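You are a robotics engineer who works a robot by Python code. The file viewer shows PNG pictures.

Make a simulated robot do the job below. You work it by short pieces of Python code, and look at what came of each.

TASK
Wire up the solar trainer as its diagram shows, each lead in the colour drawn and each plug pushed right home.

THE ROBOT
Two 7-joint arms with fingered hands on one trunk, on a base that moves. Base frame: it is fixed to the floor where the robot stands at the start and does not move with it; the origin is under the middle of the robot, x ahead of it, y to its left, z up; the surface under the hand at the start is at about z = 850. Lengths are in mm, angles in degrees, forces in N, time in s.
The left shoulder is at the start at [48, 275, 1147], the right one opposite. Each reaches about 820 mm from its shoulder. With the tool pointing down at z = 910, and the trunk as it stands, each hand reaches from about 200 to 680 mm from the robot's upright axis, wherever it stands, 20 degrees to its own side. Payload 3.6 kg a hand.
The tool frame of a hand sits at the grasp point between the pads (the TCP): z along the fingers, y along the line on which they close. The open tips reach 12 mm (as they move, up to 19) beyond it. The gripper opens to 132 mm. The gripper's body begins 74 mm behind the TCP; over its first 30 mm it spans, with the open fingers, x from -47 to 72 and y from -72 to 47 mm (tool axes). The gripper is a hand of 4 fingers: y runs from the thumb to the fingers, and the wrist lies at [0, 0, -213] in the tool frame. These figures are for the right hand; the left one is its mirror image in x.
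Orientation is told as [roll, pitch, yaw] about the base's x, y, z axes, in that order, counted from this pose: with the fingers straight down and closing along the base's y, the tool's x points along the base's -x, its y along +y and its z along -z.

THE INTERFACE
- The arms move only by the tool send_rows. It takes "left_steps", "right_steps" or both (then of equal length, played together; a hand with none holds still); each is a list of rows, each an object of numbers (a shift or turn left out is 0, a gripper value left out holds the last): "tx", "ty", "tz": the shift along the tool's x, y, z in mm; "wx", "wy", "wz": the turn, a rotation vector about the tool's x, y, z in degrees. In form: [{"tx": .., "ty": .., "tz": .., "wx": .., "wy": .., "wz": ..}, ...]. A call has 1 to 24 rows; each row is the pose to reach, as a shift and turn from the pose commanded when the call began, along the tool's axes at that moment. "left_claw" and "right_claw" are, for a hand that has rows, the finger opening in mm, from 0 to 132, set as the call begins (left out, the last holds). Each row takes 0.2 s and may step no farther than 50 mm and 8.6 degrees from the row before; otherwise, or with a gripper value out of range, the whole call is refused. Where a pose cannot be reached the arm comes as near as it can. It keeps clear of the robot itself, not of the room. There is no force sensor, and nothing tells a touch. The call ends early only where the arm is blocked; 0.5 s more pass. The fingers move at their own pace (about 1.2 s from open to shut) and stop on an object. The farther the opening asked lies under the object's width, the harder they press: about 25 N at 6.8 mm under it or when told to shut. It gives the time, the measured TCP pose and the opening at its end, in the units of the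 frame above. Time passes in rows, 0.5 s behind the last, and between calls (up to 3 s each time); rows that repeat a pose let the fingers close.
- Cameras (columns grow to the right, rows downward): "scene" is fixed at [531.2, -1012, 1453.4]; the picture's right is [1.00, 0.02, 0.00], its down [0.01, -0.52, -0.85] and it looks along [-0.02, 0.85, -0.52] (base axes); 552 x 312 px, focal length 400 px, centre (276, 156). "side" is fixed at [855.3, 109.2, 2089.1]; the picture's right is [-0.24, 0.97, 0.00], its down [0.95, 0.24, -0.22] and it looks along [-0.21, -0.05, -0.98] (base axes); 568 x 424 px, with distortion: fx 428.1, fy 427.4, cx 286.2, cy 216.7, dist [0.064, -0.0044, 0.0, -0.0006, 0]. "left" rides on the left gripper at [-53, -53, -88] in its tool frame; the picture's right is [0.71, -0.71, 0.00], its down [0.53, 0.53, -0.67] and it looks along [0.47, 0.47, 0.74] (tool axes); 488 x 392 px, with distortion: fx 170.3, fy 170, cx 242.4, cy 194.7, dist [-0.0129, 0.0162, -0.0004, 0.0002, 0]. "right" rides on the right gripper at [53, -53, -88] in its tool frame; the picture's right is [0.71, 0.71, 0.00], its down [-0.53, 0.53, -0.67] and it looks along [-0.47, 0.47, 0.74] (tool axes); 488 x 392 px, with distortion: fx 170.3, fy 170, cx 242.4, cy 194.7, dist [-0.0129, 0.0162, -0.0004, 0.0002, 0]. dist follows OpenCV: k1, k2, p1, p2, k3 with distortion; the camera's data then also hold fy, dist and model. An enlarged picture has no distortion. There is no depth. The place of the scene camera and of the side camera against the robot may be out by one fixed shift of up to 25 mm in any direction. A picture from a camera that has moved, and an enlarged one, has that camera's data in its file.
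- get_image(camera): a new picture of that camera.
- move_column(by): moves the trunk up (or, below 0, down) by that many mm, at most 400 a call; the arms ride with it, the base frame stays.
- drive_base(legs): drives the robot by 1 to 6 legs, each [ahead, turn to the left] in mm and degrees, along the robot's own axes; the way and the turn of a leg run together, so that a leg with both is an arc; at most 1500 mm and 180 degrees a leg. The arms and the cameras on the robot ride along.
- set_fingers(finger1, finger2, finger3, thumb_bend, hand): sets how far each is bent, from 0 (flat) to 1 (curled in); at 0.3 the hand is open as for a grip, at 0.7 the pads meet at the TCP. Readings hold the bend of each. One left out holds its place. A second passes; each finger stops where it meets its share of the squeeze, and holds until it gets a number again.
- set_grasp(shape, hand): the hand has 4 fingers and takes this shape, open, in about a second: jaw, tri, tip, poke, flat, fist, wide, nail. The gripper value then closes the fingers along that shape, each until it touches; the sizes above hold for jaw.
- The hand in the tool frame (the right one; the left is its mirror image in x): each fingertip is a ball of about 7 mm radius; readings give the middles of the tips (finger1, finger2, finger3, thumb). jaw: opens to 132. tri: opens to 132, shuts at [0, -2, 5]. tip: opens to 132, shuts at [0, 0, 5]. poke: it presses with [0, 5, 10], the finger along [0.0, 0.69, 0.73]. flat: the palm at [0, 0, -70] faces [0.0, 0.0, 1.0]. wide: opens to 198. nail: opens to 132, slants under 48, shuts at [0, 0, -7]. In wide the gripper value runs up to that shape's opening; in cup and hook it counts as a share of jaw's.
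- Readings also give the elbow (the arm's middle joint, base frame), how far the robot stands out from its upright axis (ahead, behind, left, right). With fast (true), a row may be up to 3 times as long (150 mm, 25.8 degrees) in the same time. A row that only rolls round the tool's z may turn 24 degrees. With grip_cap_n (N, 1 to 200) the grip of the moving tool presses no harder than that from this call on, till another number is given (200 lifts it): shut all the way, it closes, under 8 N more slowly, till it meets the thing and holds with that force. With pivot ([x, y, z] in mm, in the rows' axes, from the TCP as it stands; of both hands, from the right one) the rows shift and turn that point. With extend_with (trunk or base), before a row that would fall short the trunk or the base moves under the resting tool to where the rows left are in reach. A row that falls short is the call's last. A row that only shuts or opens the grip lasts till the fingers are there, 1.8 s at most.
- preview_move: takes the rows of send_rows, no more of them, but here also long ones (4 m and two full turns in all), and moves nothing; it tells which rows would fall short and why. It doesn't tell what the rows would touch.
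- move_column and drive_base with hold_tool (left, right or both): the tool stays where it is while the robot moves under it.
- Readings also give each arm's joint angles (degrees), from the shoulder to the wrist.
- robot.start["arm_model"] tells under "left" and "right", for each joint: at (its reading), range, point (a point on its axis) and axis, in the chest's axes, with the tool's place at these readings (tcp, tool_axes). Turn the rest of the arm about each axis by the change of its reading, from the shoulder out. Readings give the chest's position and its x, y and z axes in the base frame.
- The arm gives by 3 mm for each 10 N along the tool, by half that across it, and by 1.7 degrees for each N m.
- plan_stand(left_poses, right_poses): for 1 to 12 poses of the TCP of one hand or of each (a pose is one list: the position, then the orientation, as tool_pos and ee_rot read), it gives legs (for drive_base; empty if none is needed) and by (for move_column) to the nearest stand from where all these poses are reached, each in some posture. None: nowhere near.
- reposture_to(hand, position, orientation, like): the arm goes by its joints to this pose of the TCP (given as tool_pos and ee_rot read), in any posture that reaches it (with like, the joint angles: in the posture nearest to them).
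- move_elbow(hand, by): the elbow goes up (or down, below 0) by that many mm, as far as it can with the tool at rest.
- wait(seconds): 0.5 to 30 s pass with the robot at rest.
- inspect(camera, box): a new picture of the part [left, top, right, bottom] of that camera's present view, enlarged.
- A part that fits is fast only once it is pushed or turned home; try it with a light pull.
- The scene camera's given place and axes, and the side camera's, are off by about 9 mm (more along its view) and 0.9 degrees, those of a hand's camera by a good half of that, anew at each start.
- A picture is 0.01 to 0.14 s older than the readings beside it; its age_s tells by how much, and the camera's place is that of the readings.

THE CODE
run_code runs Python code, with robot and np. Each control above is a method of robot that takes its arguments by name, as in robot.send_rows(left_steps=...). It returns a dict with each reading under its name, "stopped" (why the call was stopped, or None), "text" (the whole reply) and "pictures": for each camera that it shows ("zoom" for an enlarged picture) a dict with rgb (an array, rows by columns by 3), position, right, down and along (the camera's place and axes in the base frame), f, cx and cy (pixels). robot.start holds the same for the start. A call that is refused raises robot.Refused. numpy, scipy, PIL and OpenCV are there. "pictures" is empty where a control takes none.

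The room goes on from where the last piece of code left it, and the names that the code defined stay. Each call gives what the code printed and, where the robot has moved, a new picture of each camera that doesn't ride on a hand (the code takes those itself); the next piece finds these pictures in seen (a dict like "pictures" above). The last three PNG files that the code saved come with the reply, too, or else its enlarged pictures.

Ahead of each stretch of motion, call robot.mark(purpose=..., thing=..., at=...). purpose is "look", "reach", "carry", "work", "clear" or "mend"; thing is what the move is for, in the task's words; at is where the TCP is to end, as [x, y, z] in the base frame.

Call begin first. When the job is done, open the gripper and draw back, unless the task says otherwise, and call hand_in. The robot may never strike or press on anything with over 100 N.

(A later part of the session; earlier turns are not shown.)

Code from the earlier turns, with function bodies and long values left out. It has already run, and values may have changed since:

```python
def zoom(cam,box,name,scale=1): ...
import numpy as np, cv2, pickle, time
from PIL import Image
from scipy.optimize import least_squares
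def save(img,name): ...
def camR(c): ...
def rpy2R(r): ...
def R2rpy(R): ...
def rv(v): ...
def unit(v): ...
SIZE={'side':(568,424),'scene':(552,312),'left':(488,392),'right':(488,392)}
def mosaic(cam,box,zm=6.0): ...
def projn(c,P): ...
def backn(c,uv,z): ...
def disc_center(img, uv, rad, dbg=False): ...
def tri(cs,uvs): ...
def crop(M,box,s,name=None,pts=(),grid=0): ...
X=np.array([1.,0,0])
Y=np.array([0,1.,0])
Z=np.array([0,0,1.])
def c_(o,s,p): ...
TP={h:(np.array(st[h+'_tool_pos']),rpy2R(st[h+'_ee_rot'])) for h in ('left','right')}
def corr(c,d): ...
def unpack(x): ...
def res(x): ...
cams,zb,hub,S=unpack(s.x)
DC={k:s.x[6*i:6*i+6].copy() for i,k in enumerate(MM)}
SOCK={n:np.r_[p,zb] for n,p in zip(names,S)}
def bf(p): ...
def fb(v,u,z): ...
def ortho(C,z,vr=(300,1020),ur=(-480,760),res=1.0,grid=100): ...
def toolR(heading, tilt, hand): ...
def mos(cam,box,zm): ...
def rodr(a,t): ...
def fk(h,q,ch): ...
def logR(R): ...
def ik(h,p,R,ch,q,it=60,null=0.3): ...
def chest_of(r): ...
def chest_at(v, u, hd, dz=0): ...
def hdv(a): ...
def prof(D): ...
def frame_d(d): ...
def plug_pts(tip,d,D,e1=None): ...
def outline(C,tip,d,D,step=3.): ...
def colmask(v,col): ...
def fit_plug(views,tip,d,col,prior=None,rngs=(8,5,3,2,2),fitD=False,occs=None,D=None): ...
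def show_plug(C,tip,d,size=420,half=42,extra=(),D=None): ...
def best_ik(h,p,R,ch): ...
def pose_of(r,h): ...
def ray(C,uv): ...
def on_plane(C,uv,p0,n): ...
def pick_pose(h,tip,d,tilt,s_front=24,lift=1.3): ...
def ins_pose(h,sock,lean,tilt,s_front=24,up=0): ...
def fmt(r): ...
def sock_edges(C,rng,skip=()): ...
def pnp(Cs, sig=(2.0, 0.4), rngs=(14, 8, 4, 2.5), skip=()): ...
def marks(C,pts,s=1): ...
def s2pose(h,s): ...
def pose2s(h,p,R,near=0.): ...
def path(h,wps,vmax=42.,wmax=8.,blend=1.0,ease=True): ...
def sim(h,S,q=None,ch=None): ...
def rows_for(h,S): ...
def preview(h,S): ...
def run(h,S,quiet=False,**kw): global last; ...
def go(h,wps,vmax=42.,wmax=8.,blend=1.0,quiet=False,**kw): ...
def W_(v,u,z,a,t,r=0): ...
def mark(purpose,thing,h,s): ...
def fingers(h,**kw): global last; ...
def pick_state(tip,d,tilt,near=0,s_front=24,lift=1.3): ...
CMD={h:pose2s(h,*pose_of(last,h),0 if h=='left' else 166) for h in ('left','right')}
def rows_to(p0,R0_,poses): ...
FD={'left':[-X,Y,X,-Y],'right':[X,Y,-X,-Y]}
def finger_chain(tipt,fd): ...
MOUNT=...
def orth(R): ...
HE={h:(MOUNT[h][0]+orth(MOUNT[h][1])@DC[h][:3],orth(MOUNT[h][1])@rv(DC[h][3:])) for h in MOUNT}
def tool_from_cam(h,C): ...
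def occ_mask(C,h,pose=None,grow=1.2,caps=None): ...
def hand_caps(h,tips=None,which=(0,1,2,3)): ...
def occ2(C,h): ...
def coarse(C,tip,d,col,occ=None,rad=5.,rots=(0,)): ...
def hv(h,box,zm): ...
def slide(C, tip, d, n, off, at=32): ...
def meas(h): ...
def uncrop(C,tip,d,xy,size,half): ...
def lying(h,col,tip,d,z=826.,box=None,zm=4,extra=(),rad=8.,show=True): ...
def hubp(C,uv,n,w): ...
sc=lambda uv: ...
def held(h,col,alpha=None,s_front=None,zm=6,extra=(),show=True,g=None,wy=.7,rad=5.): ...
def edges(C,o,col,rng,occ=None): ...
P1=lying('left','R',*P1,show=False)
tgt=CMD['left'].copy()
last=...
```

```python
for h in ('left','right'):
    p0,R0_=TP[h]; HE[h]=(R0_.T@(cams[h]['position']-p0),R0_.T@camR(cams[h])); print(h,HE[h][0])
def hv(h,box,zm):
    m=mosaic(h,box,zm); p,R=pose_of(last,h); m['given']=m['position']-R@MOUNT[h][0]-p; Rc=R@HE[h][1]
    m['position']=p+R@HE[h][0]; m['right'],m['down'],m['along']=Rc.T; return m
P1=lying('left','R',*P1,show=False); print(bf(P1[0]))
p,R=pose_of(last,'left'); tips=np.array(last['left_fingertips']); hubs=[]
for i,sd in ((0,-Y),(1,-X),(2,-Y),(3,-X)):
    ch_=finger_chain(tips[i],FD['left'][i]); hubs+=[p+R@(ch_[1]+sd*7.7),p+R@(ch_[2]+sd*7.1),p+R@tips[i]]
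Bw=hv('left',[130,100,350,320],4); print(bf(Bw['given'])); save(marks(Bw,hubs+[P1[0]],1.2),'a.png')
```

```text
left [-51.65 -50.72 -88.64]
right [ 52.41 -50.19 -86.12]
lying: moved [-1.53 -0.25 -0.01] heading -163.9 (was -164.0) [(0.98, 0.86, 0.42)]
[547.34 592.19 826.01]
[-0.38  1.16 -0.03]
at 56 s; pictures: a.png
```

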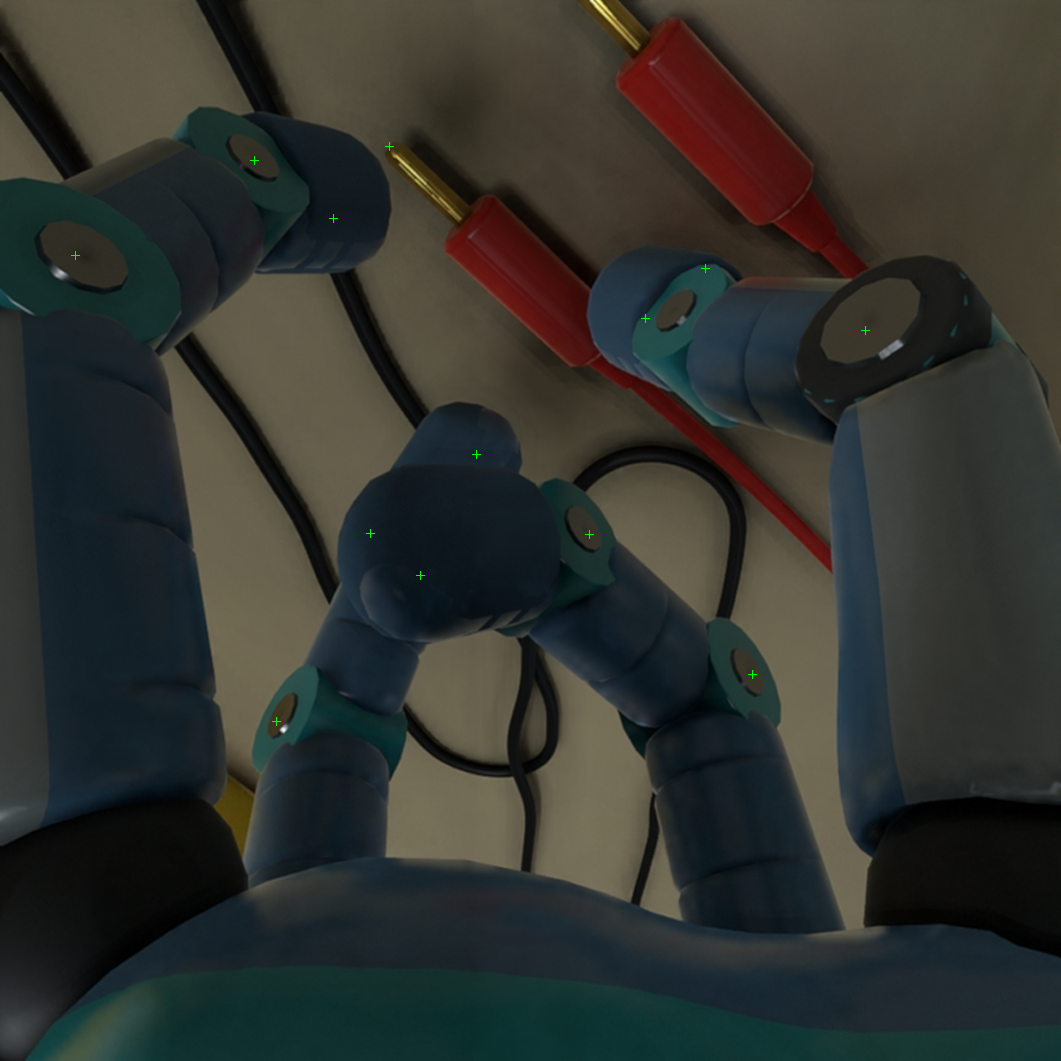

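```python
g=pick_state(*P1,5,near=200,s_front=26)
tgt=g.copy(); tgt[:2]+=(CMD['left']-meas('left'))[:2]; tgt[2]=828.8
a=tgt.copy(); a[2]=836
run('left',[CMD['left']*.5+a*.5,a,a*.5+tgt*.5,tgt])
print(last['left_fingertips'])
def scene_at(P,w=92,h_=52,dy=0):
    c=projn(corr(robot.start['pictures']['scene'],DC['scene']),P); return mos('scene',[c[0]-w/2,c[1]-h_/2+dy,c[0]+w/2,c[1]+h_/2+dy],6)
def cut(C,P,half=45,size=600):
    c=projn(C,P); sc=C['f']/((P-C['position'])@camR(C)[:,2]); s=size/(2*half*sc)
    M=np.array([[s,0,(.5-c[0])*s+size/2-.5],[0,s,(.5-c[1])*s+size/2-.5]]); return cv2.warpAffine(C['rgb'],M,(size,size),flags=cv2.INTER_CUBIC)
def bright(im,g=1.5): return np.clip(255*(im/255.)**(1/g),0,255).astype(np.uint8)
A=scene_at(g[:3]); B=hv('left',[175,112,283,224],5)
save(bright(np.hstack([cut(B,g[:3]+P1[1]*15,40),cut(A,g[:3]+P1[1]*5,50)])),'a.png')
```

```text
t 57.7 at [586.61 603.28 827.22] [196.32   5.2   -0.2 ] err [-1.27  0.32 -1.58] [ 0.23  0.2  -0.2 ] q [67.5, 104.1, -96.6, 106.5, -77.8, 59.3, 131.3]
[[-38.0, 0.4, 5.2], [0.0, 16.5, 4.5], [-17.1, 1.0, -38.4], [0.1, -17.3, 5.6]]
at 58 s; pictures: scene, side, a.png
```

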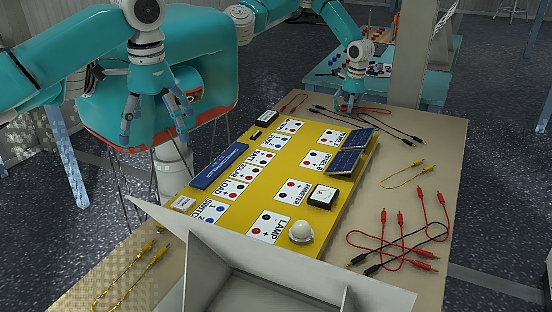

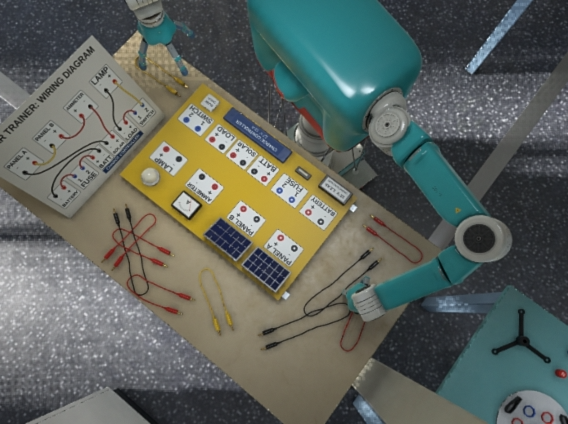

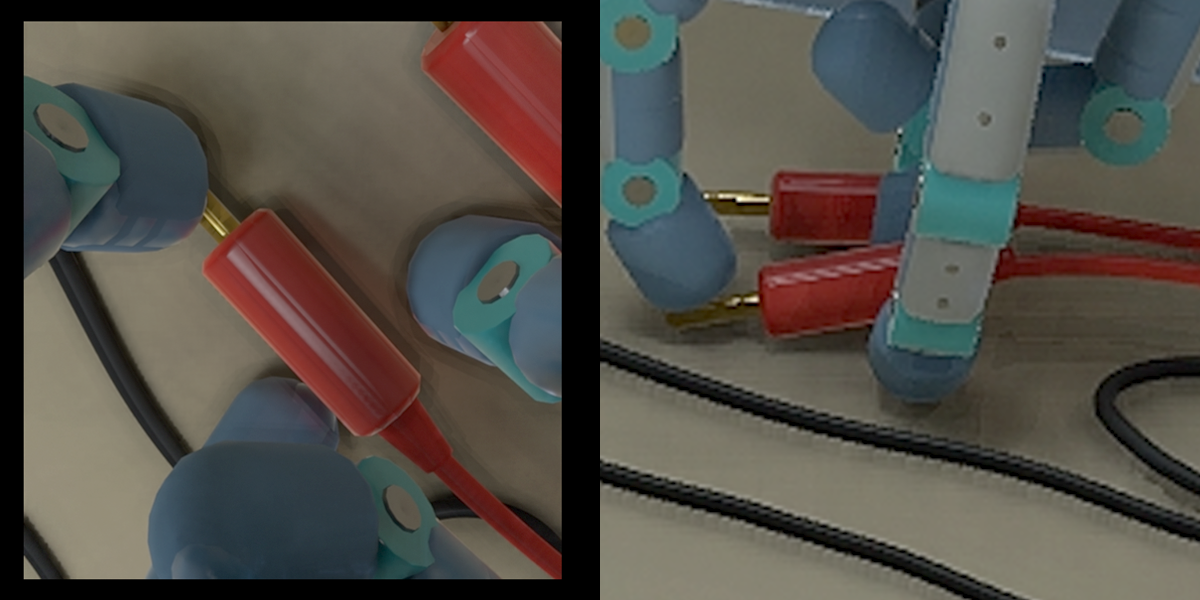

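```python
G=held('left','R',19,26,wy=5,show=False,rad=7)
fingers('left',finger2=.682,thumb_bend=.682); print(bf(meas('left')[:3]))
G=held('left','R',g=G,wy=3)
A=scene_at(g[:3]); a=np.array(Image.open('a.png'))
save(bright(np.hstack([a,cut(A,g[:3]+P1[1]*5,50,480)])),'a.png')
```

```text
t 57.7 held: tip [-41.99  -2.15   9.62] alpha 12.3 side -2.8 s_front 26.1 off [-0.97  0.31 -4.38] [(0.15, 0.76, 0.62)] z of axis 831.5 [ 0.  16.5  4.5] [  0.1 -17.3   5.6]
t 59.4 bend [0.51, 0.7, 1.0, 0.68] tips [[-38.0, 0.4, 5.2], [-0.4, 7.4, 3.4], [-17.1, 1.0, -38.4], [-0.4, -8.6, 4.8]] open 23.8
[586.52 603.24 827.12]
t 59.4 held: tip [-40.88  -0.69  13.95] alpha 25.5 side 0.0 s_front 24.8 off [-3.68 -0.11 -7.7 ] [(0.16, 0.78, 0.3)] z of axis 835.2 [-0.4  7.4  3.4] [-0.4 -8.6  4.8]
at 60 s; pictures: scene, side, a.png
```

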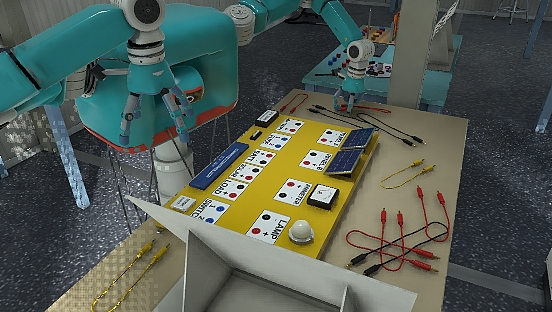

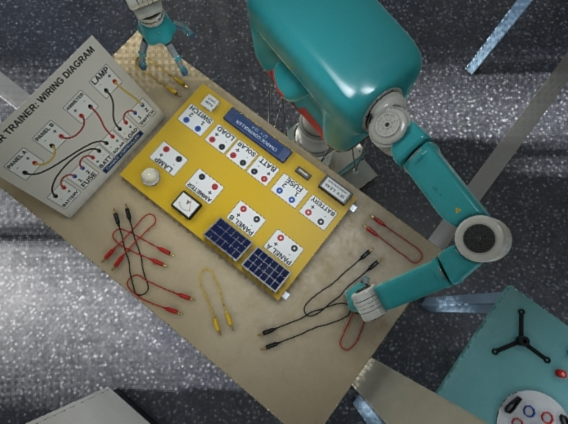

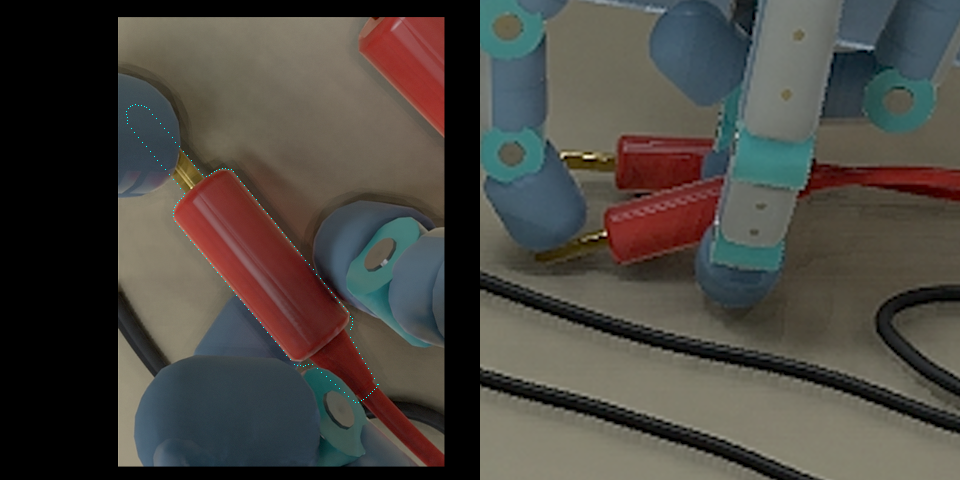

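```python
tgt=CMD['left'].copy(); tgt[4]=36; tgt[2]+=0.8
go('left',[tgt]); print(last['left_fingertips'])
def rot_g(G,da,h='left'):
    c=np.array([0,0,4.5]); ax=np.cross(FD[h][0],Z); Rr=rv(ax*da); return c+Rr@(G[0]-c),Rr@G[1]
G=held('left','R',g=rot_g(G,28),wy=3,rad=8)
A=scene_at(g[:3]); a=np.array(Image.open('a.png'))
save(bright(np.hstack([a,cut(A,g[:3]+P1[1]*5,50,480)])),'a.png')
```

```text
t 61.7 at [586.98 603.17 828.75] [196.34  36.     0.  ] err [-0.9   0.21 -0.85] [0.25 0.   0.  ] q [70.2, 84.9, -102.3, 72.8, -53.3, 89.7, 110.5]
[[-38.2, 0.4, 6.4], [0.6, 10.2, 5.4], [-17.1, 1.0, -38.4], [-0.1, -9.8, 4.8]]
t 61.7 held: tip [-38.06  -0.19  19.88] alpha 34.5 side 0.6 s_front 23.9 off [-5.4  -0.84 -7.84] [(0.28, 0.67, 0.31)] z of axis 838.5 [ 0.6 10.2  5.4] [-0.1 -9.8  4.8]
at 62 s; pictures: scene, side, a.png
```

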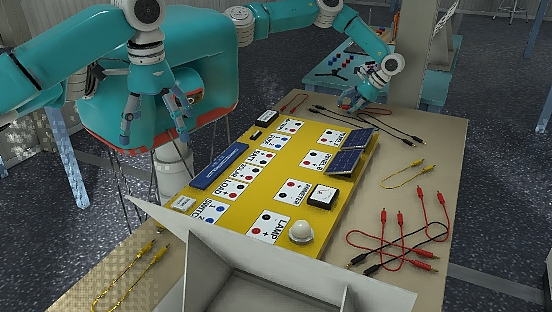

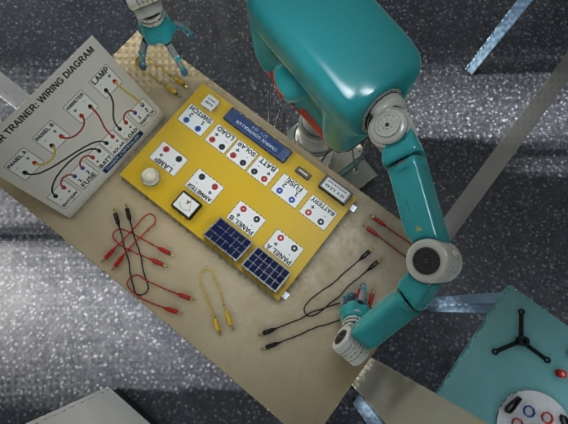

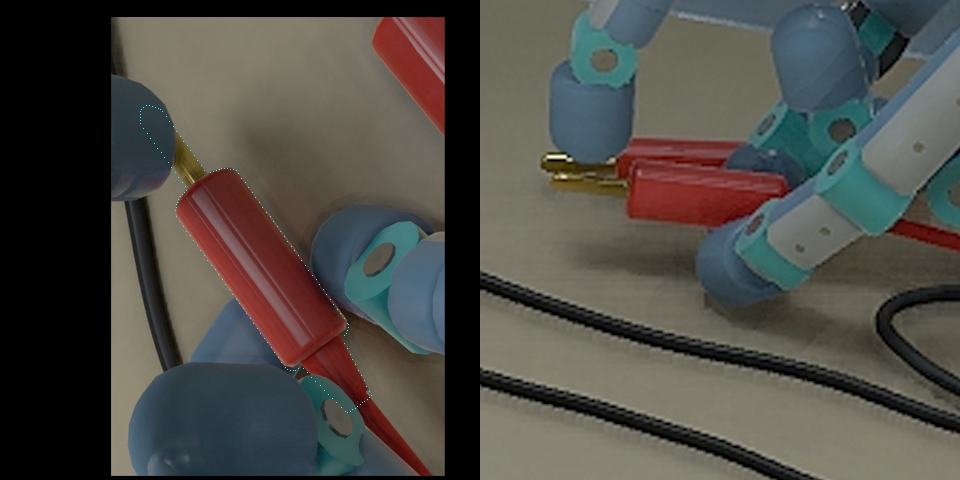

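```python
fingers('left',finger2=.677,thumb_bend=.677)
tgt=CMD['left'].copy(); tgt[4]=46
go('left',[tgt]); print(last['left_fingertips'])
G=held('left','R',g=rot_g(G,8),wy=3,rad=8)
A=scene_at(g[:3]); a=np.array(Image.open('a.png'))
save(bright(np.hstack([a,cut(A,g[:3]+P1[1]*5,50,480)])),'a.png')
```

```text
t 62.7 bend [0.51, 0.67, 1.0, 0.67] tips [[-38.2, 0.4, 6.4], [0.3, 11.8, 4.3], [-17.1, 1.0, -38.4], [0.4, -11.9, 4.4]] open 24.7
t 63.6 at [587.57 603.02 829.49] [196.16  46.1   -0.07] err [-0.31  0.06 -0.11] [ 0.08  0.1  -0.07] q [67.6, 76.8, -102.8, 59.0, -49.1, 101.0, 105.0]
[[-38.2, 0.4, 6.4], [0.3, 11.8, 4.3], [-17.1, 1.0, -38.4], [0.4, -11.9, 4.4]]
t 63.6 held: tip [-32.67  -1.13  27.02] alpha 44.2 side 0.5 s_front 23.5 off [-4.71 -1.43 -4.83] [(0.56, 0.77, 0.03)] z of axis 836.9 [ 0.3 11.8  4.3] [  0.4 -11.9   4.4]
at 64 s; pictures: scene, side, a.png
```

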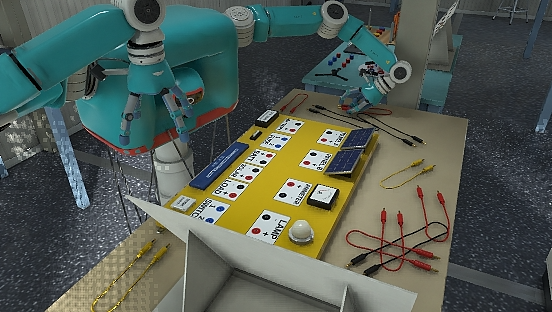

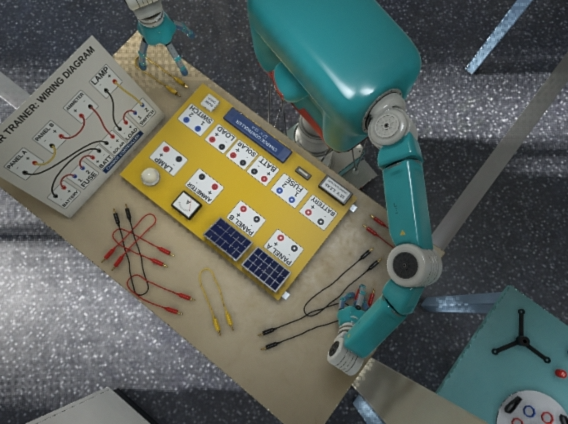

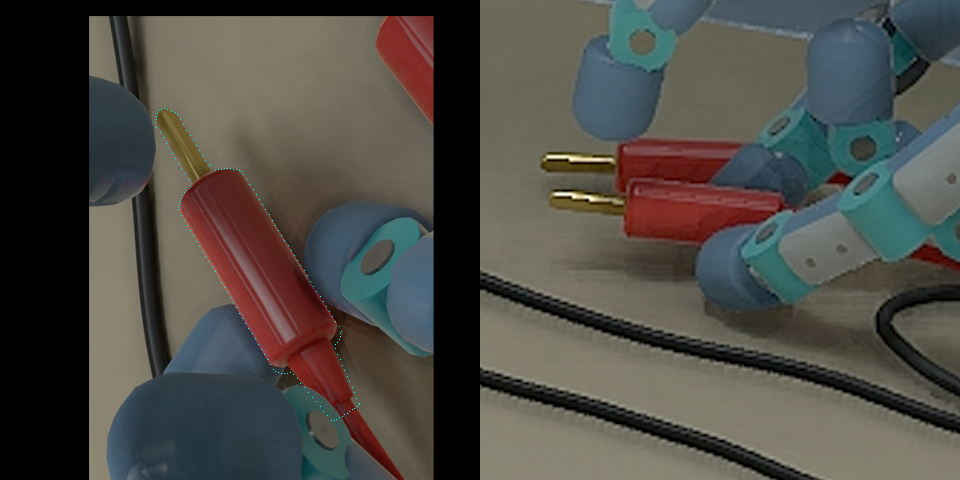

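```python
fingers('left',finger1=.635)
last=robot.wait(seconds=0.5); print(last['left_bend'],last['left_fingertips'])
G=held('left','R',g=rot_g(G,18),wy=3,rad=8)
A=scene_at(g[:3]); a=np.array(Image.open('a.png'))
save(bright(np.hstack([a,cut(A,g[:3]+P1[1]*5,50,480)])),'a.png')
```

```text
t 64.9 bend [0.64, 0.66, 1.0, 0.67] tips [[-18.3, 0.7, 5.1], [0.1, 12.1, 6.3], [-17.1, 1.0, -38.4], [0.4, -11.9, 4.4]] open 6.8
[0.63, 0.67, 1.0, 0.67] [[-17.9, 0.0, 6.5], [-0.4, 11.9, 5.1], [-17.1, 1.0, -38.4], [0.0, -11.3, 5.7]]
t 65.4 held: tip [-25.28  -0.26  32.63] alpha 58.4 side 3.0 s_front 20.3 off [-6.11 -2.43 -3.61] [(0.36, 0.25, 0.37)] z of axis 836.9 [-0.4 11.9  5.1] [  0.  -11.3   5.7]
at 68 s; pictures: scene, side, a.png
```

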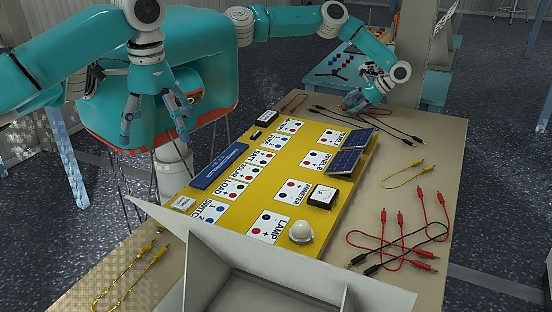

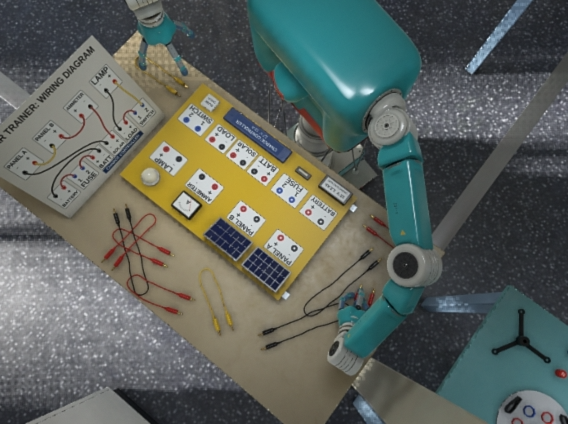

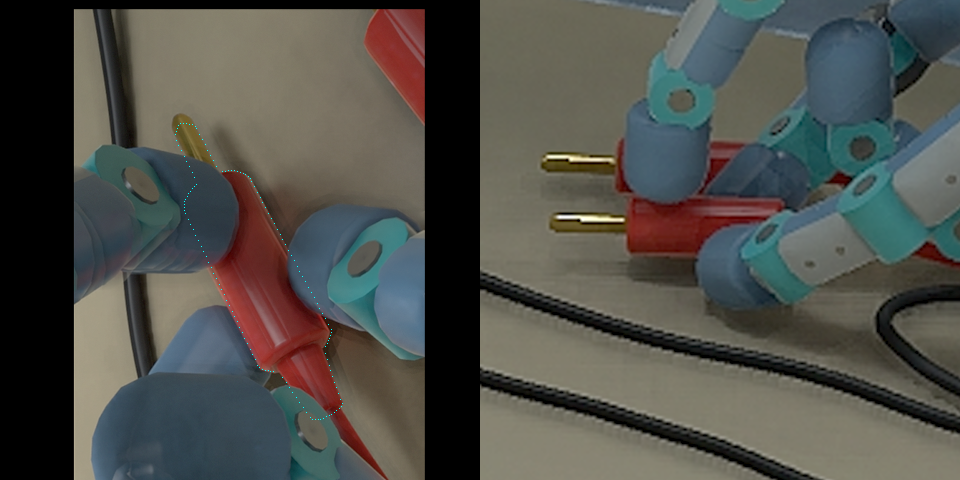

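```python
fingers('left',finger2=.69,thumb_bend=.69)
A=scene_at(g[:3]); B=hv('left',[196,112,277,224],6); im1=np.hstack([cut(B,g[:3]+P1[1]*12,35,480),cut(A,g[:3]+P1[1]*5,50,480)])
save(bright(im1),'a.png')
```

```text
t 72.8 bend [0.63, 0.67, 1.0, 0.69] tips [[-19.0, -0.4, 5.0], [0.6, 9.0, 7.0], [-17.1, 1.0, -38.4], [-0.8, -12.1, 7.1]] open 7.4
at 73 s; pictures: scene, side, a.png
```

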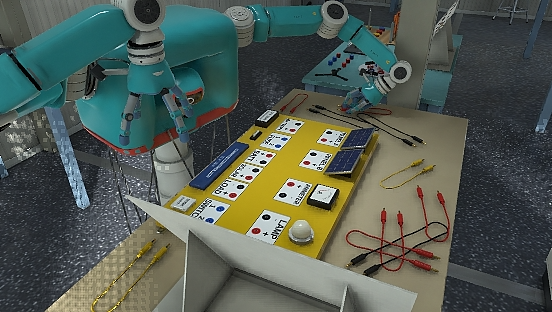

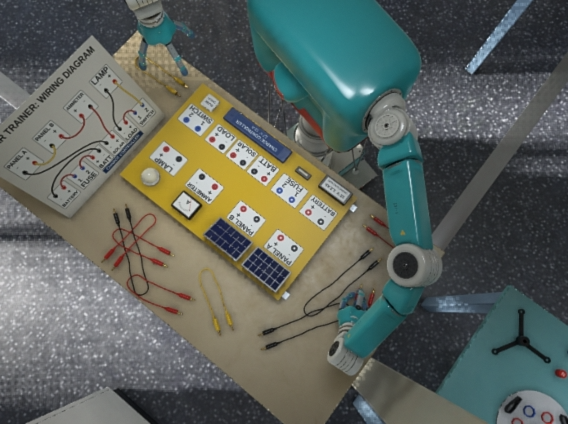

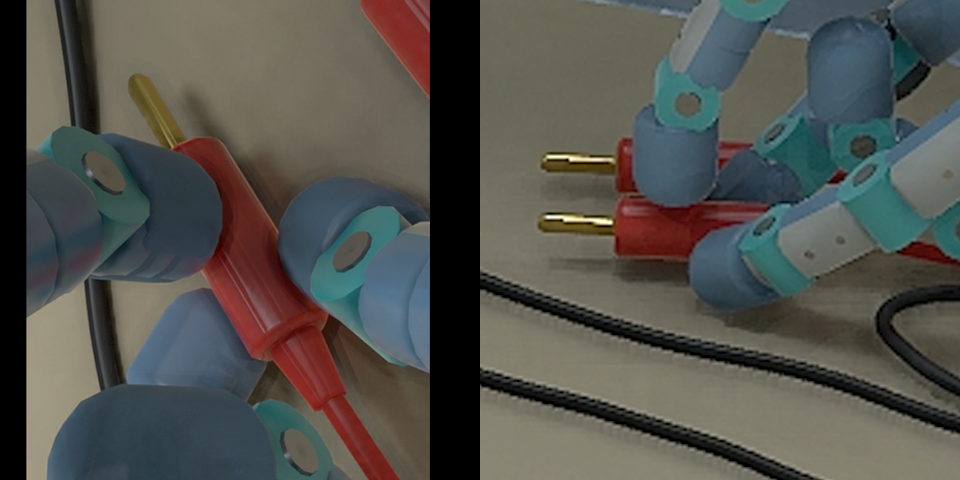

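```python
ims=[];pics=[]
for i in range(3):
    last=robot.wait(seconds=1.0); print(last['clock'],last['left_bend'],last['left_fingertips'])
    A=scene_at(g[:3]); B=hv('left',[196,112,277,224],6); pics.append((A,B,last)); ims.append(np.vstack([cut(B,g[:3]+P1[1]*12,35,420),cut(A,g[:3]+P1[1]*12,35,420)]))
save(bright(np.hstack(ims)),'a.png')
```

```text
73.8 [0.63, 0.68, 1.0, 0.69] [[-19.0, -0.4, 5.0], [0.6, 9.0, 7.0], [-17.1, 1.0, -38.4], [0.4, -11.9, 8.2]]
74.8 [0.63, 0.68, 1.0, 0.69] [[-19.0, -0.4, 5.0], [0.6, 9.0, 7.0], [-17.1, 1.0, -38.4], [0.4, -11.9, 8.2]]
75.8 [0.63, 0.68, 1.0, 0.69] [[-19.0, -0.4, 5.0], [0.6, 9.0, 7.0], [-17.1, 1.0, -38.4], [0.4, -11.9, 8.2]]
at 76 s; pictures: scene, side, a.png
```

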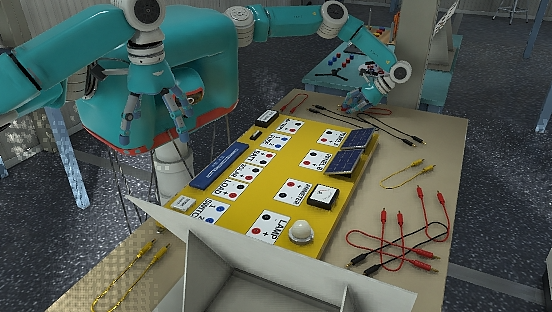

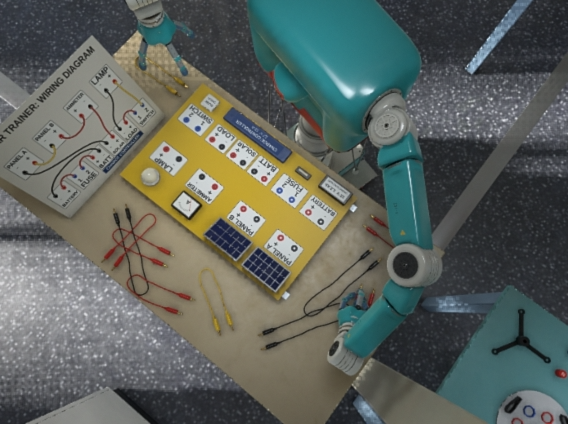

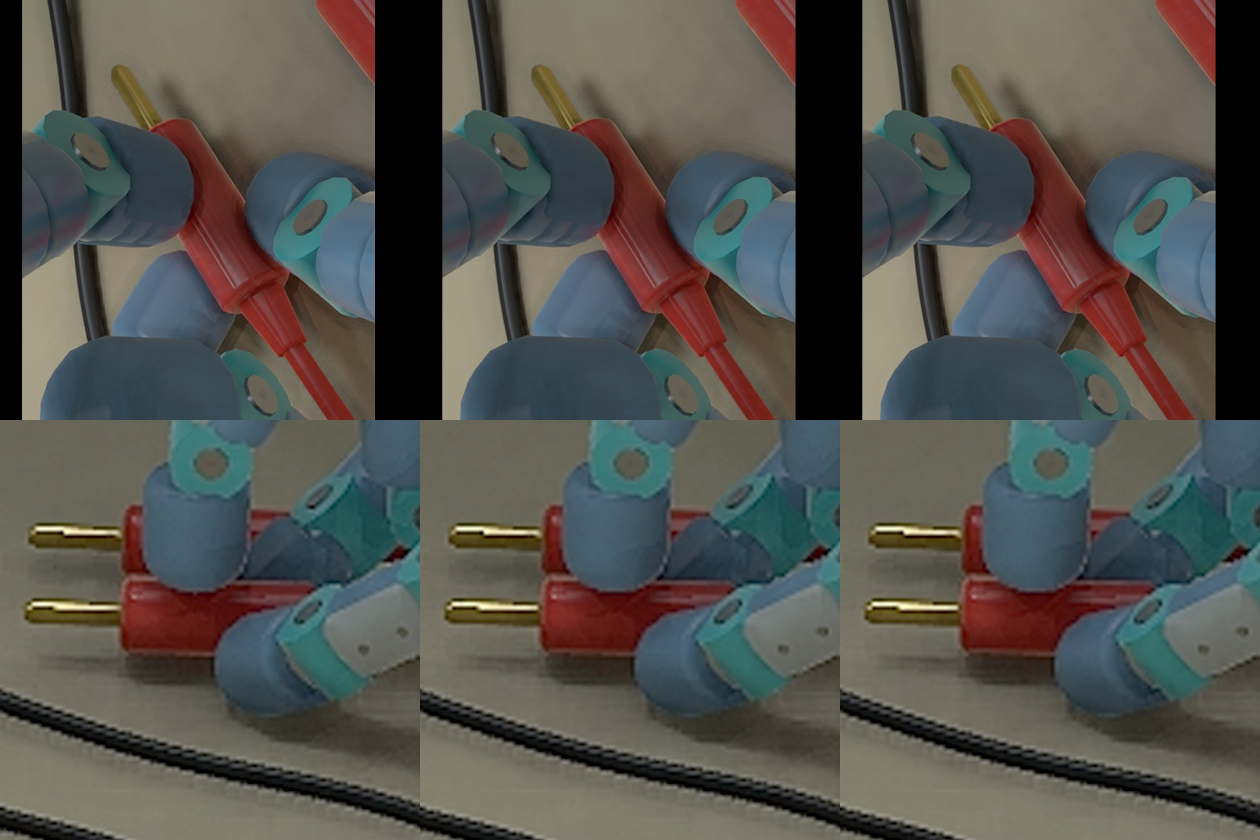

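```python
A,B,_=pics[-1]; p,R=pose_of(last,'left')
def uncut(C,P,xy,half,size):
    c=projn(C,P); sc=C['f']/((P-C['position'])@camR(C)[:,2]); s=size/(2*half*sc); return c+(np.array(xy)-size/2)/s
Pc=g[:3]+P1[1]*12
tipw=tri([B,A],[uncut(B,Pc,(116,66),35,420),uncut(A,Pc,(25,610-420),35,420)]); print(R.T@(tipw-p),projn(A,tipw)-uncut(A,Pc,(25,190),35,420))
mA=np.zeros(A['rgb'].shape[:2],np.uint8)
d0=R@unit(FD['left'][0]*np.cos(np.radians(46))+Z*np.sin(np.radians(46)))
t2,d2,q=fit_plug([B,A],tipw,d0,'R',occs=[occ2(B,'left'),occ_mask(A,'left',pose=(p,R),grow=1.5,caps=hand_caps('left',which=(0,1)))],rngs=(6,4,3,2,2))
tt,dt=R.T@(t2-p),R.T@d2; tips=np.array(last['left_fingertips']); c=(tips[1]+tips[3])/2
print(tt,dt,'alpha',np.degrees(np.arctan2(dt[2],-dt[0])),'side',np.degrees(np.arcsin(dt[1])),'off',(tt-c)-dt*((tt-c)@dt),(tt-c)@dt-16,q); G=(tt,dt)
save(bright(np.hstack([show_plug(C,t2,d2,size=480,half=36) for C in (B,A)])),'a.png')
def ins_state(h,G,sock,lean,up):
    # hand state that stands the held plug upright, its tip 'up' over the socket
    a=np.degrees(np.arctan2(G[1][2],G[1]@FD[h][0])); s=np.r_[0,0,0,lean,a-90,0]
    def f(x):
        s[4:]=x; return (s2pose(h,s)[1]@G[1])[:2]*100
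    s[4:]=least_squares(f,s[4:].copy()).x
    p,R=s2pose(h,s); s[:3]=SOCK[sock]+Z*up-(p+R@G[0]); return s
hs=ins_state('left',G,'BATT+',25,12); print(bf(hs[:3]),hs[3:])
c0=CMD['left']
wps=[c0+[0,0,60,0,-4,0],W_(570,590,1010,130,15),W_(545,480,1060,70,-5),W_(530,200,1050,30,-25),hs+[0,0,50,0,2,0],hs]
S=path('left',[c0]+wps,blend=1.3); print(len(S),preview('left',S))
for s,(q,e,m,pts) in list(zip(S,sim('left',S)))[::3]: print(bf(s[:3]).round(),s[3:].round(),q.round(),round(e,1),'elbow',bf(pts[3]).round(),'wrist',bf(pts[5]).round())
```

```text
[-29.01   0.16  36.48] [-0.18 -0.14]
[-28.79   0.2   36.21] [-0.69  0.03  0.73] alpha 46.66631534845812 side 1.8968214683495614 off [-1.21  0.29 -1.16] 24.937402403326764 [(0.91, 0.42, 0.43), (0.81, 0.53, 0.0)]
[479.64 176.41 904.03] [ 25.   -43.33  -1.9 ]
29 every row is in reach
[588. 603. 850.] [196.  44.   0.] [  71.   80. -104.   63.  -50.  101.  106.] 0.0 elbow [ 482.  634. 1147.] wrist [ 735.  644. 1006.]
[583. 599. 924.] [177.  34.   0.] [  86.   92. -103.   86.  -63.  101.  106.] 0.0 elbow [ 442.  657. 1206.] wrist [ 705.  593. 1105.]
[577. 595. 965.] [155.  25.   0.] [  93.  100. -100.  102.  -73.  101.   95.] 0.0 elbow [ 405.  674. 1226.] wrist [ 661.  556. 1162.]
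[ 571.  588. 1003.] [133.  16.   0.] [ 96. 108. -93. 113. -77. 100.  79.] 0.0 elbow [ 363.  689. 1234.] wrist [ 612.  543. 1213.]
[ 562.  554. 1026.] [111.   9.   0.] [ 96. 113. -86. 121. -75.  97.  62.] 0.0 elbow [ 340.  696. 1236.] wrist [ 573.  524. 1242.]
[ 552.  513. 1045.] [88.  1.  0.] [ 96. 114. -80. 125. -68.  93.  44.] 0.0 elbow [ 333.  697. 1238.] wrist [ 552.  509. 1263.]
[ 543.  446. 1058.] [66. -7.  0.] [ 97. 108. -76. 126. -59.  90.  30.] 0.0 elbow [ 364.  686. 1242.] wrist [ 555.  471. 1275.]
[ 536.  321. 1054.] [ 47. -16.  -0.] [ 99.  87. -76. 123. -53.  83.  27.] 0.0 elbow [ 459.  629. 1247.] wrist [ 578.  366. 1264.]
[ 519.  204. 1029.] [ 30. -28.  -0.] [ 97.  65. -78. 112. -48.  77.  18.] 0.0 elbow [ 536.  537. 1228.] wrist [ 607.  256. 1222.]
[481. 177. 920.] [ 25. -42.  -2.] [ 81.  57. -81. 111. -49.  67.   5.] 0.0 elbow [ 557.  522. 1143.] wrist [ 612.  244. 1082.]
at 76 s; pictures: scene, side, a.png
```

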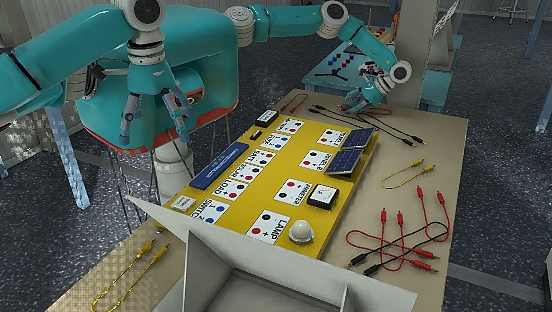

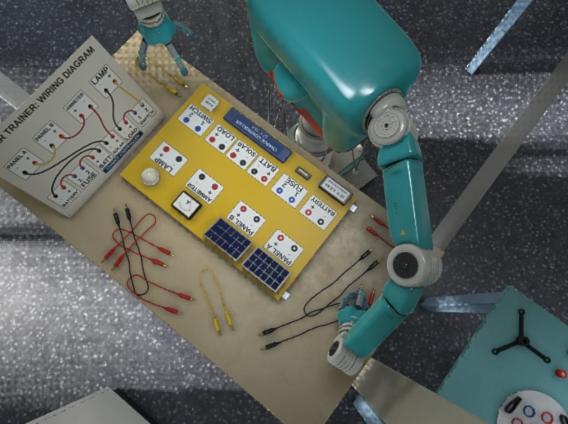

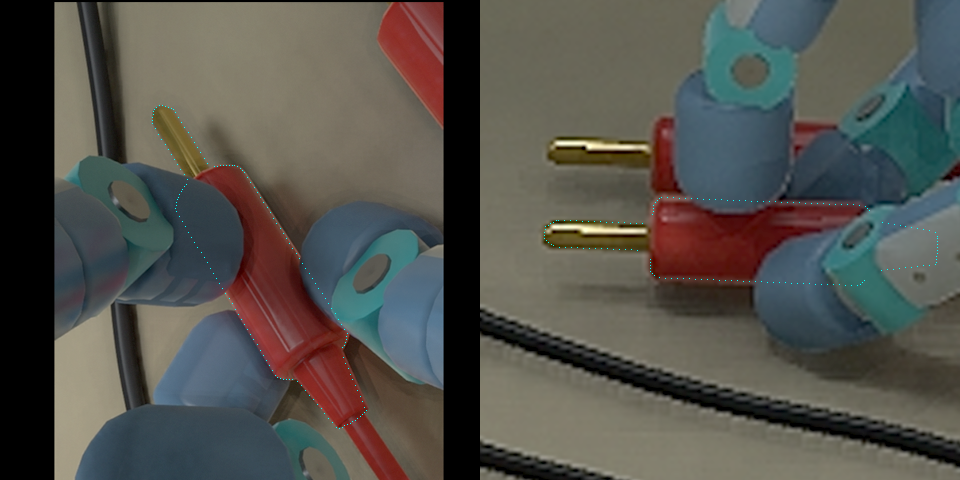

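```python
mark('carry','red lead','left',hs)
run('left',S[:18]); print(last['left_fingertips'])
A=mos('scene',[290,10,430,130],3); save(bright(cv2.resize(A['rgb'],None,fx=2,fy=2,interpolation=cv2.INTER_CUBIC),1.3),'a.png')
G2=held('left','R',g=G,show=False)
```

```text
t 79.8 at [ 546.96  478.33 1056.12] [73.24 -4.4  -0.1 ] err [ 0.65 -0.54  0.02] [ 0.23 -0.19 -0.1 ] q [96.3, 111.9, -77.2, 125.4, -62.1, 92.1, 32.4]
[[-19.0, -0.4, 5.0], [0.2, 8.2, 7.3], [-17.1, 1.0, -38.4], [0.0, -13.7, 8.7]]
t 79.8 held: tip [-29.88   0.48  34.53] alpha 45.5 side 3.7 s_front 24.1 off [-1.97  0.64 -1.99] [(0.9, 0.51, 0.43)] z of axis 1053.1 [0.2 8.2 7.3] [  0.  -13.7   8.7]
at 81 s; pictures: scene, side, a.png
```

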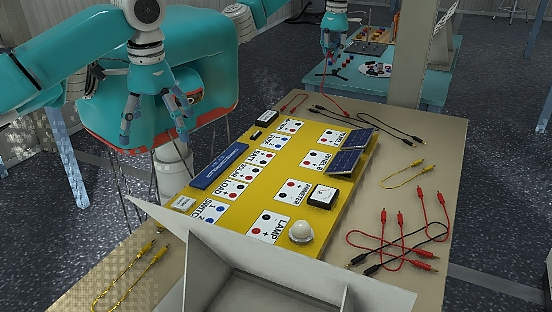

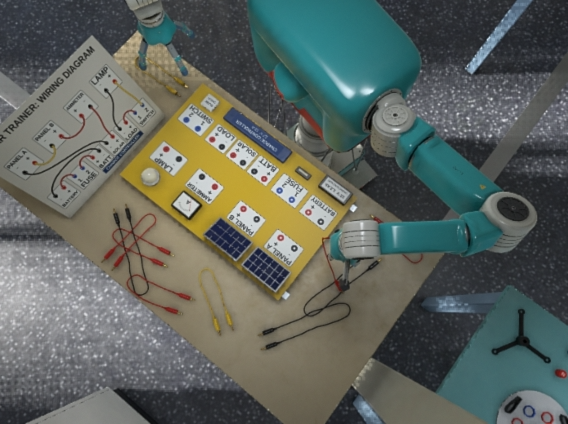

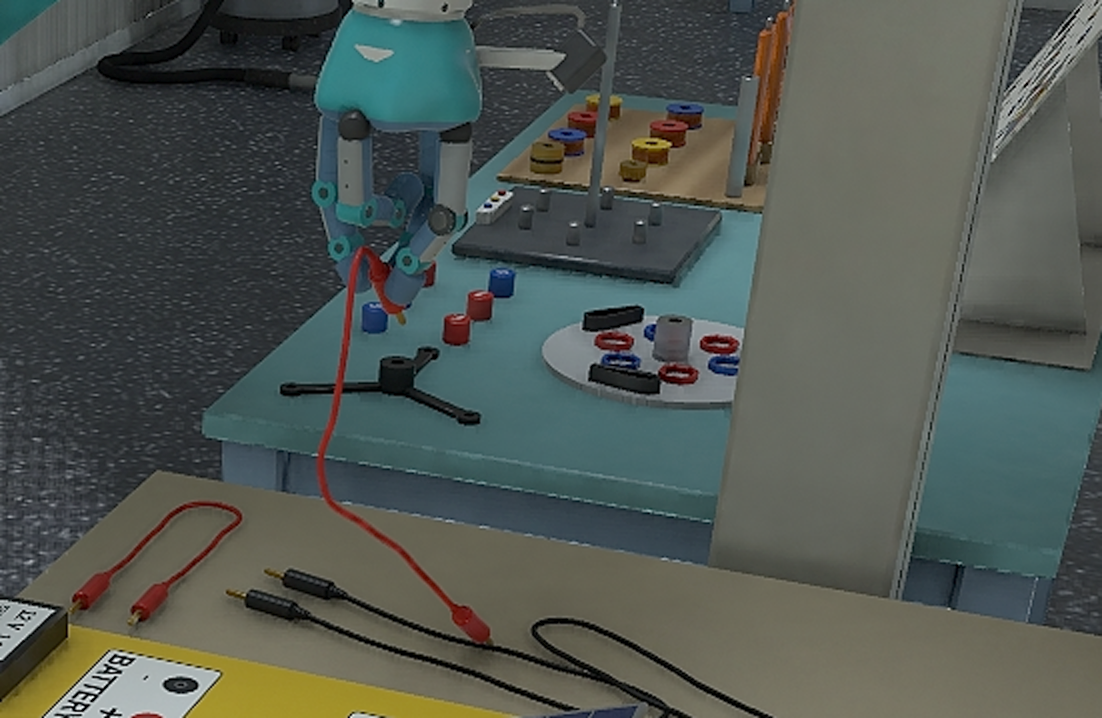

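```python
hs=ins_state('left',G2,'BATT+',25,10)
go('left',[W_(515,380,1075,55,-12),W_(500,170,1075,30,-28),hs+[0,0,60,0,3,0],hs],blend=1.0)
print(last['left_fingertips'])
A=mos('scene',[230,80,370,200],4); save(bright(cv2.resize(A['rgb'],None,fx=1.8,fy=1.8,interpolation=cv2.INTER_CUBIC),1.2),'a.png')
Bw=hv('left',[120,60,380,260],3.7); save(bright(Bw['rgb'],1.2),'b.png')
```

```text
t 83.6 at [478.28 175.58 901.78] [ 25.08 -44.33  -3.94] err [ 0.08 -1.29  0.23] [ 0.08  0.15 -0.23] q [79.0, 57.2, -83.5, 111.1, -48.5, 63.3, 0.8]
[[-19.0, -0.4, 5.0], [0.3, 7.9, 5.7], [-17.1, 1.0, -38.4], [0.0, -13.7, 8.7]]
at 84 s; pictures: scene, side, a.png, b.png
```

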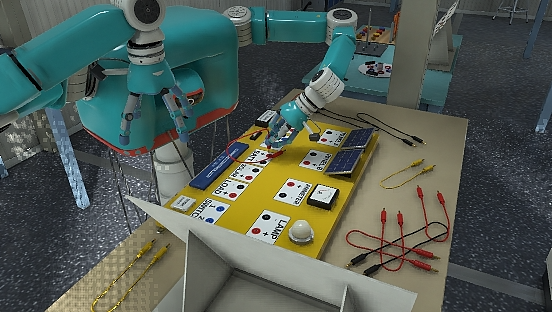

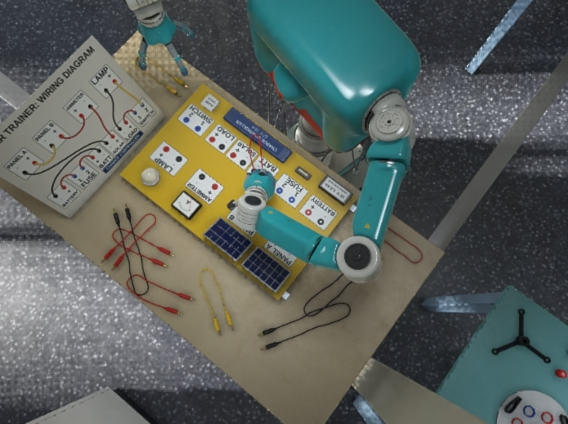

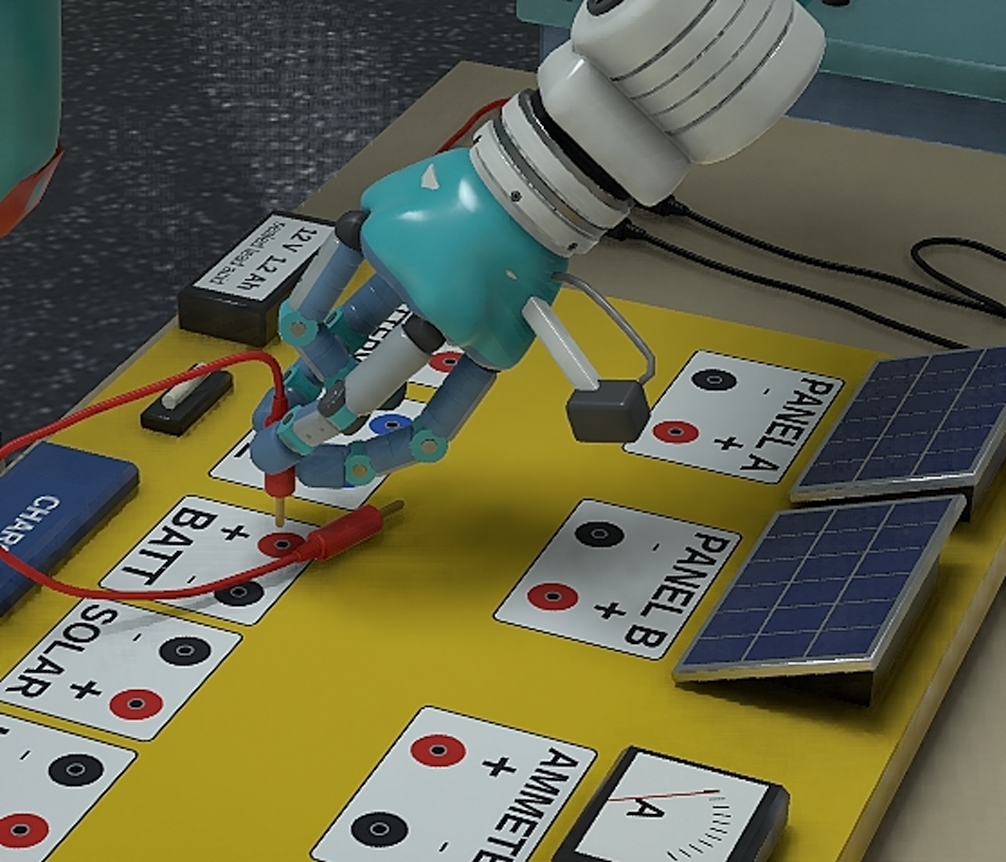

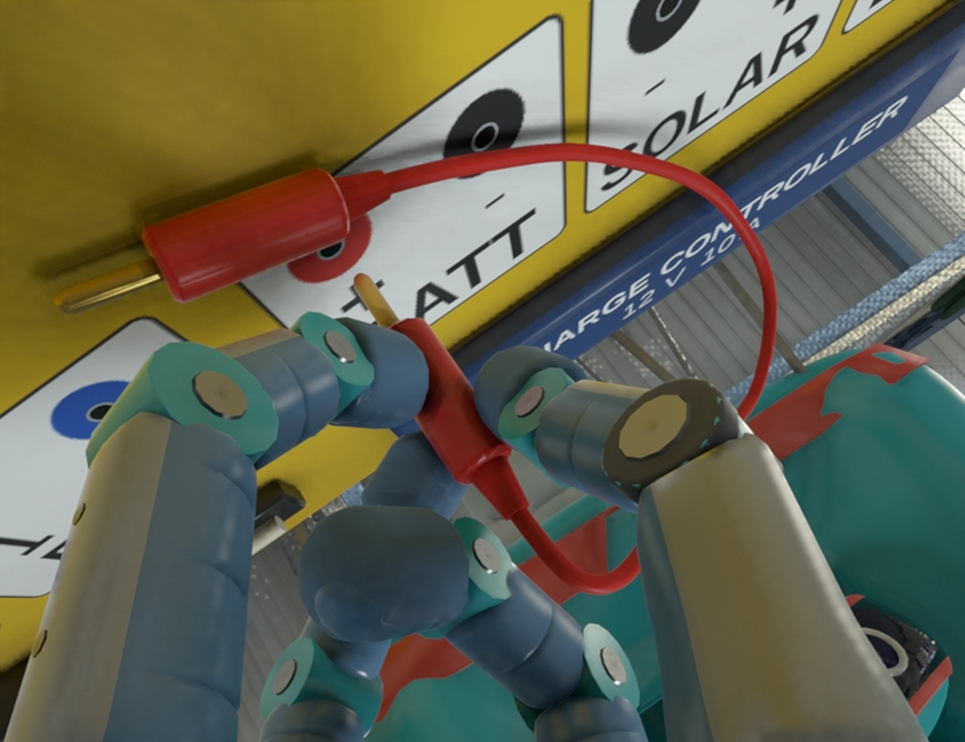

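```python
hs=ins_state('left',G2,'F2',25,7)
mark('carry','red lead','left',hs)
go('left',[hs],vmax=25)
def aim(h,col,sock,G,use_scene=True,use_side=False,show=True,rad=4.):
    p,R=pose_of(last,h)
    box=[196,112,277,224] if h=='left' else [208,112,289,224]
    B=hv(h,box,6); Bw=hv(h,[70,20,420,230],2.8)
    x,info,cov,E=pnp([B,Bw],sig=(1.2,.2)); B=corr(B,x); p,R=tool_from_cam(h,B)
    m=occ2(B,h); t0,d0=coarse(B,p+R@G[0],R@G[1],col,m,rots=(-4,-2,0,2,4),rad=rad)
    views=[B]; occs=[m]; caps=hand_caps(h)
    for cam,use in (('scene',use_scene),('side',use_side)):
        if not use: continue
        c=projn(corr(robot.start['pictures'][cam],DC[cam]),SOCK[sock]+Z*15); W,H_=SIZE[cam]
        A=mos(cam,[c[0]-W/12,c[1]-H_/12,c[0]+W/12,c[1]+H_/12],6); xa,ia,_,_=pnp([A],sig=(.5,.01),rngs=(3,2.5)); A=corr(A,xa)
        mA=np.zeros(A['rgb'].shape[:2],np.uint8)
        front=[cp for cp in caps if np.linalg.norm(p+R@cp[1]-A['position'])<np.linalg.norm(t0-d0*35-A['position'])+3]
        if front: mA=occ_mask(A,h,pose=(p,R),grow=1.2,caps=front)
        views.append(A); occs.append(mA)
    gp=p+R@(G[0]-G[1]*40); gd=R@G[1]
    def pr(t,d):
        e=(gp-t)-d*((gp-t)@d); return np.r_[e/1.2,(d-gd)/.05]
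    t1,d1,q=fit_plug(views,t0,d0,col,prior=pr,occs=occs,rngs=(6,4,3,3,2,2))
    e=t1-SOCK[sock]; Gn=(R.T@(t1-p),R.T@d1)
    print('t',last['clock'],'pnp',x[:3],len(info),'| tip-socket',bf(e),'lean of plug',np.degrees(bf(d1)[:2]),q,'| in hand',Gn[0],'shift',Gn[0]-G[0])
    if show: save(bright(np.hstack([show_plug(C,t1,d1,size=480,half=38,extra=[SOCK[sock]]) for C in views]),1.2),'a.png')
    return e,d1,Gn,views
e,d1,G3,views=aim('left','R','F2',G2)
```

```text
t 85.0 at [477.94 236.16 898.  ] [ 25.22 -44.8   -3.41] err [-0.27  0.32 -0.54] [ 0.22 -0.32  0.3 ] q [75.2, 67.0, -83.0, 115.5, -47.8, 66.2, -4.5]
t 85.0 pnp [ 0.91  0.06 -0.44] 6 | tip-socket [-0.47 -0.96  6.44] lean of plug [-1.55 -0.27] [(0.77, 0.46, 0.49), (1.0, 0.52, 0.82)] | in hand [-29.41   0.45  35.01] shift [ 0.47 -0.03  0.49]
at 85 s; pictures: scene, side, a.png
```

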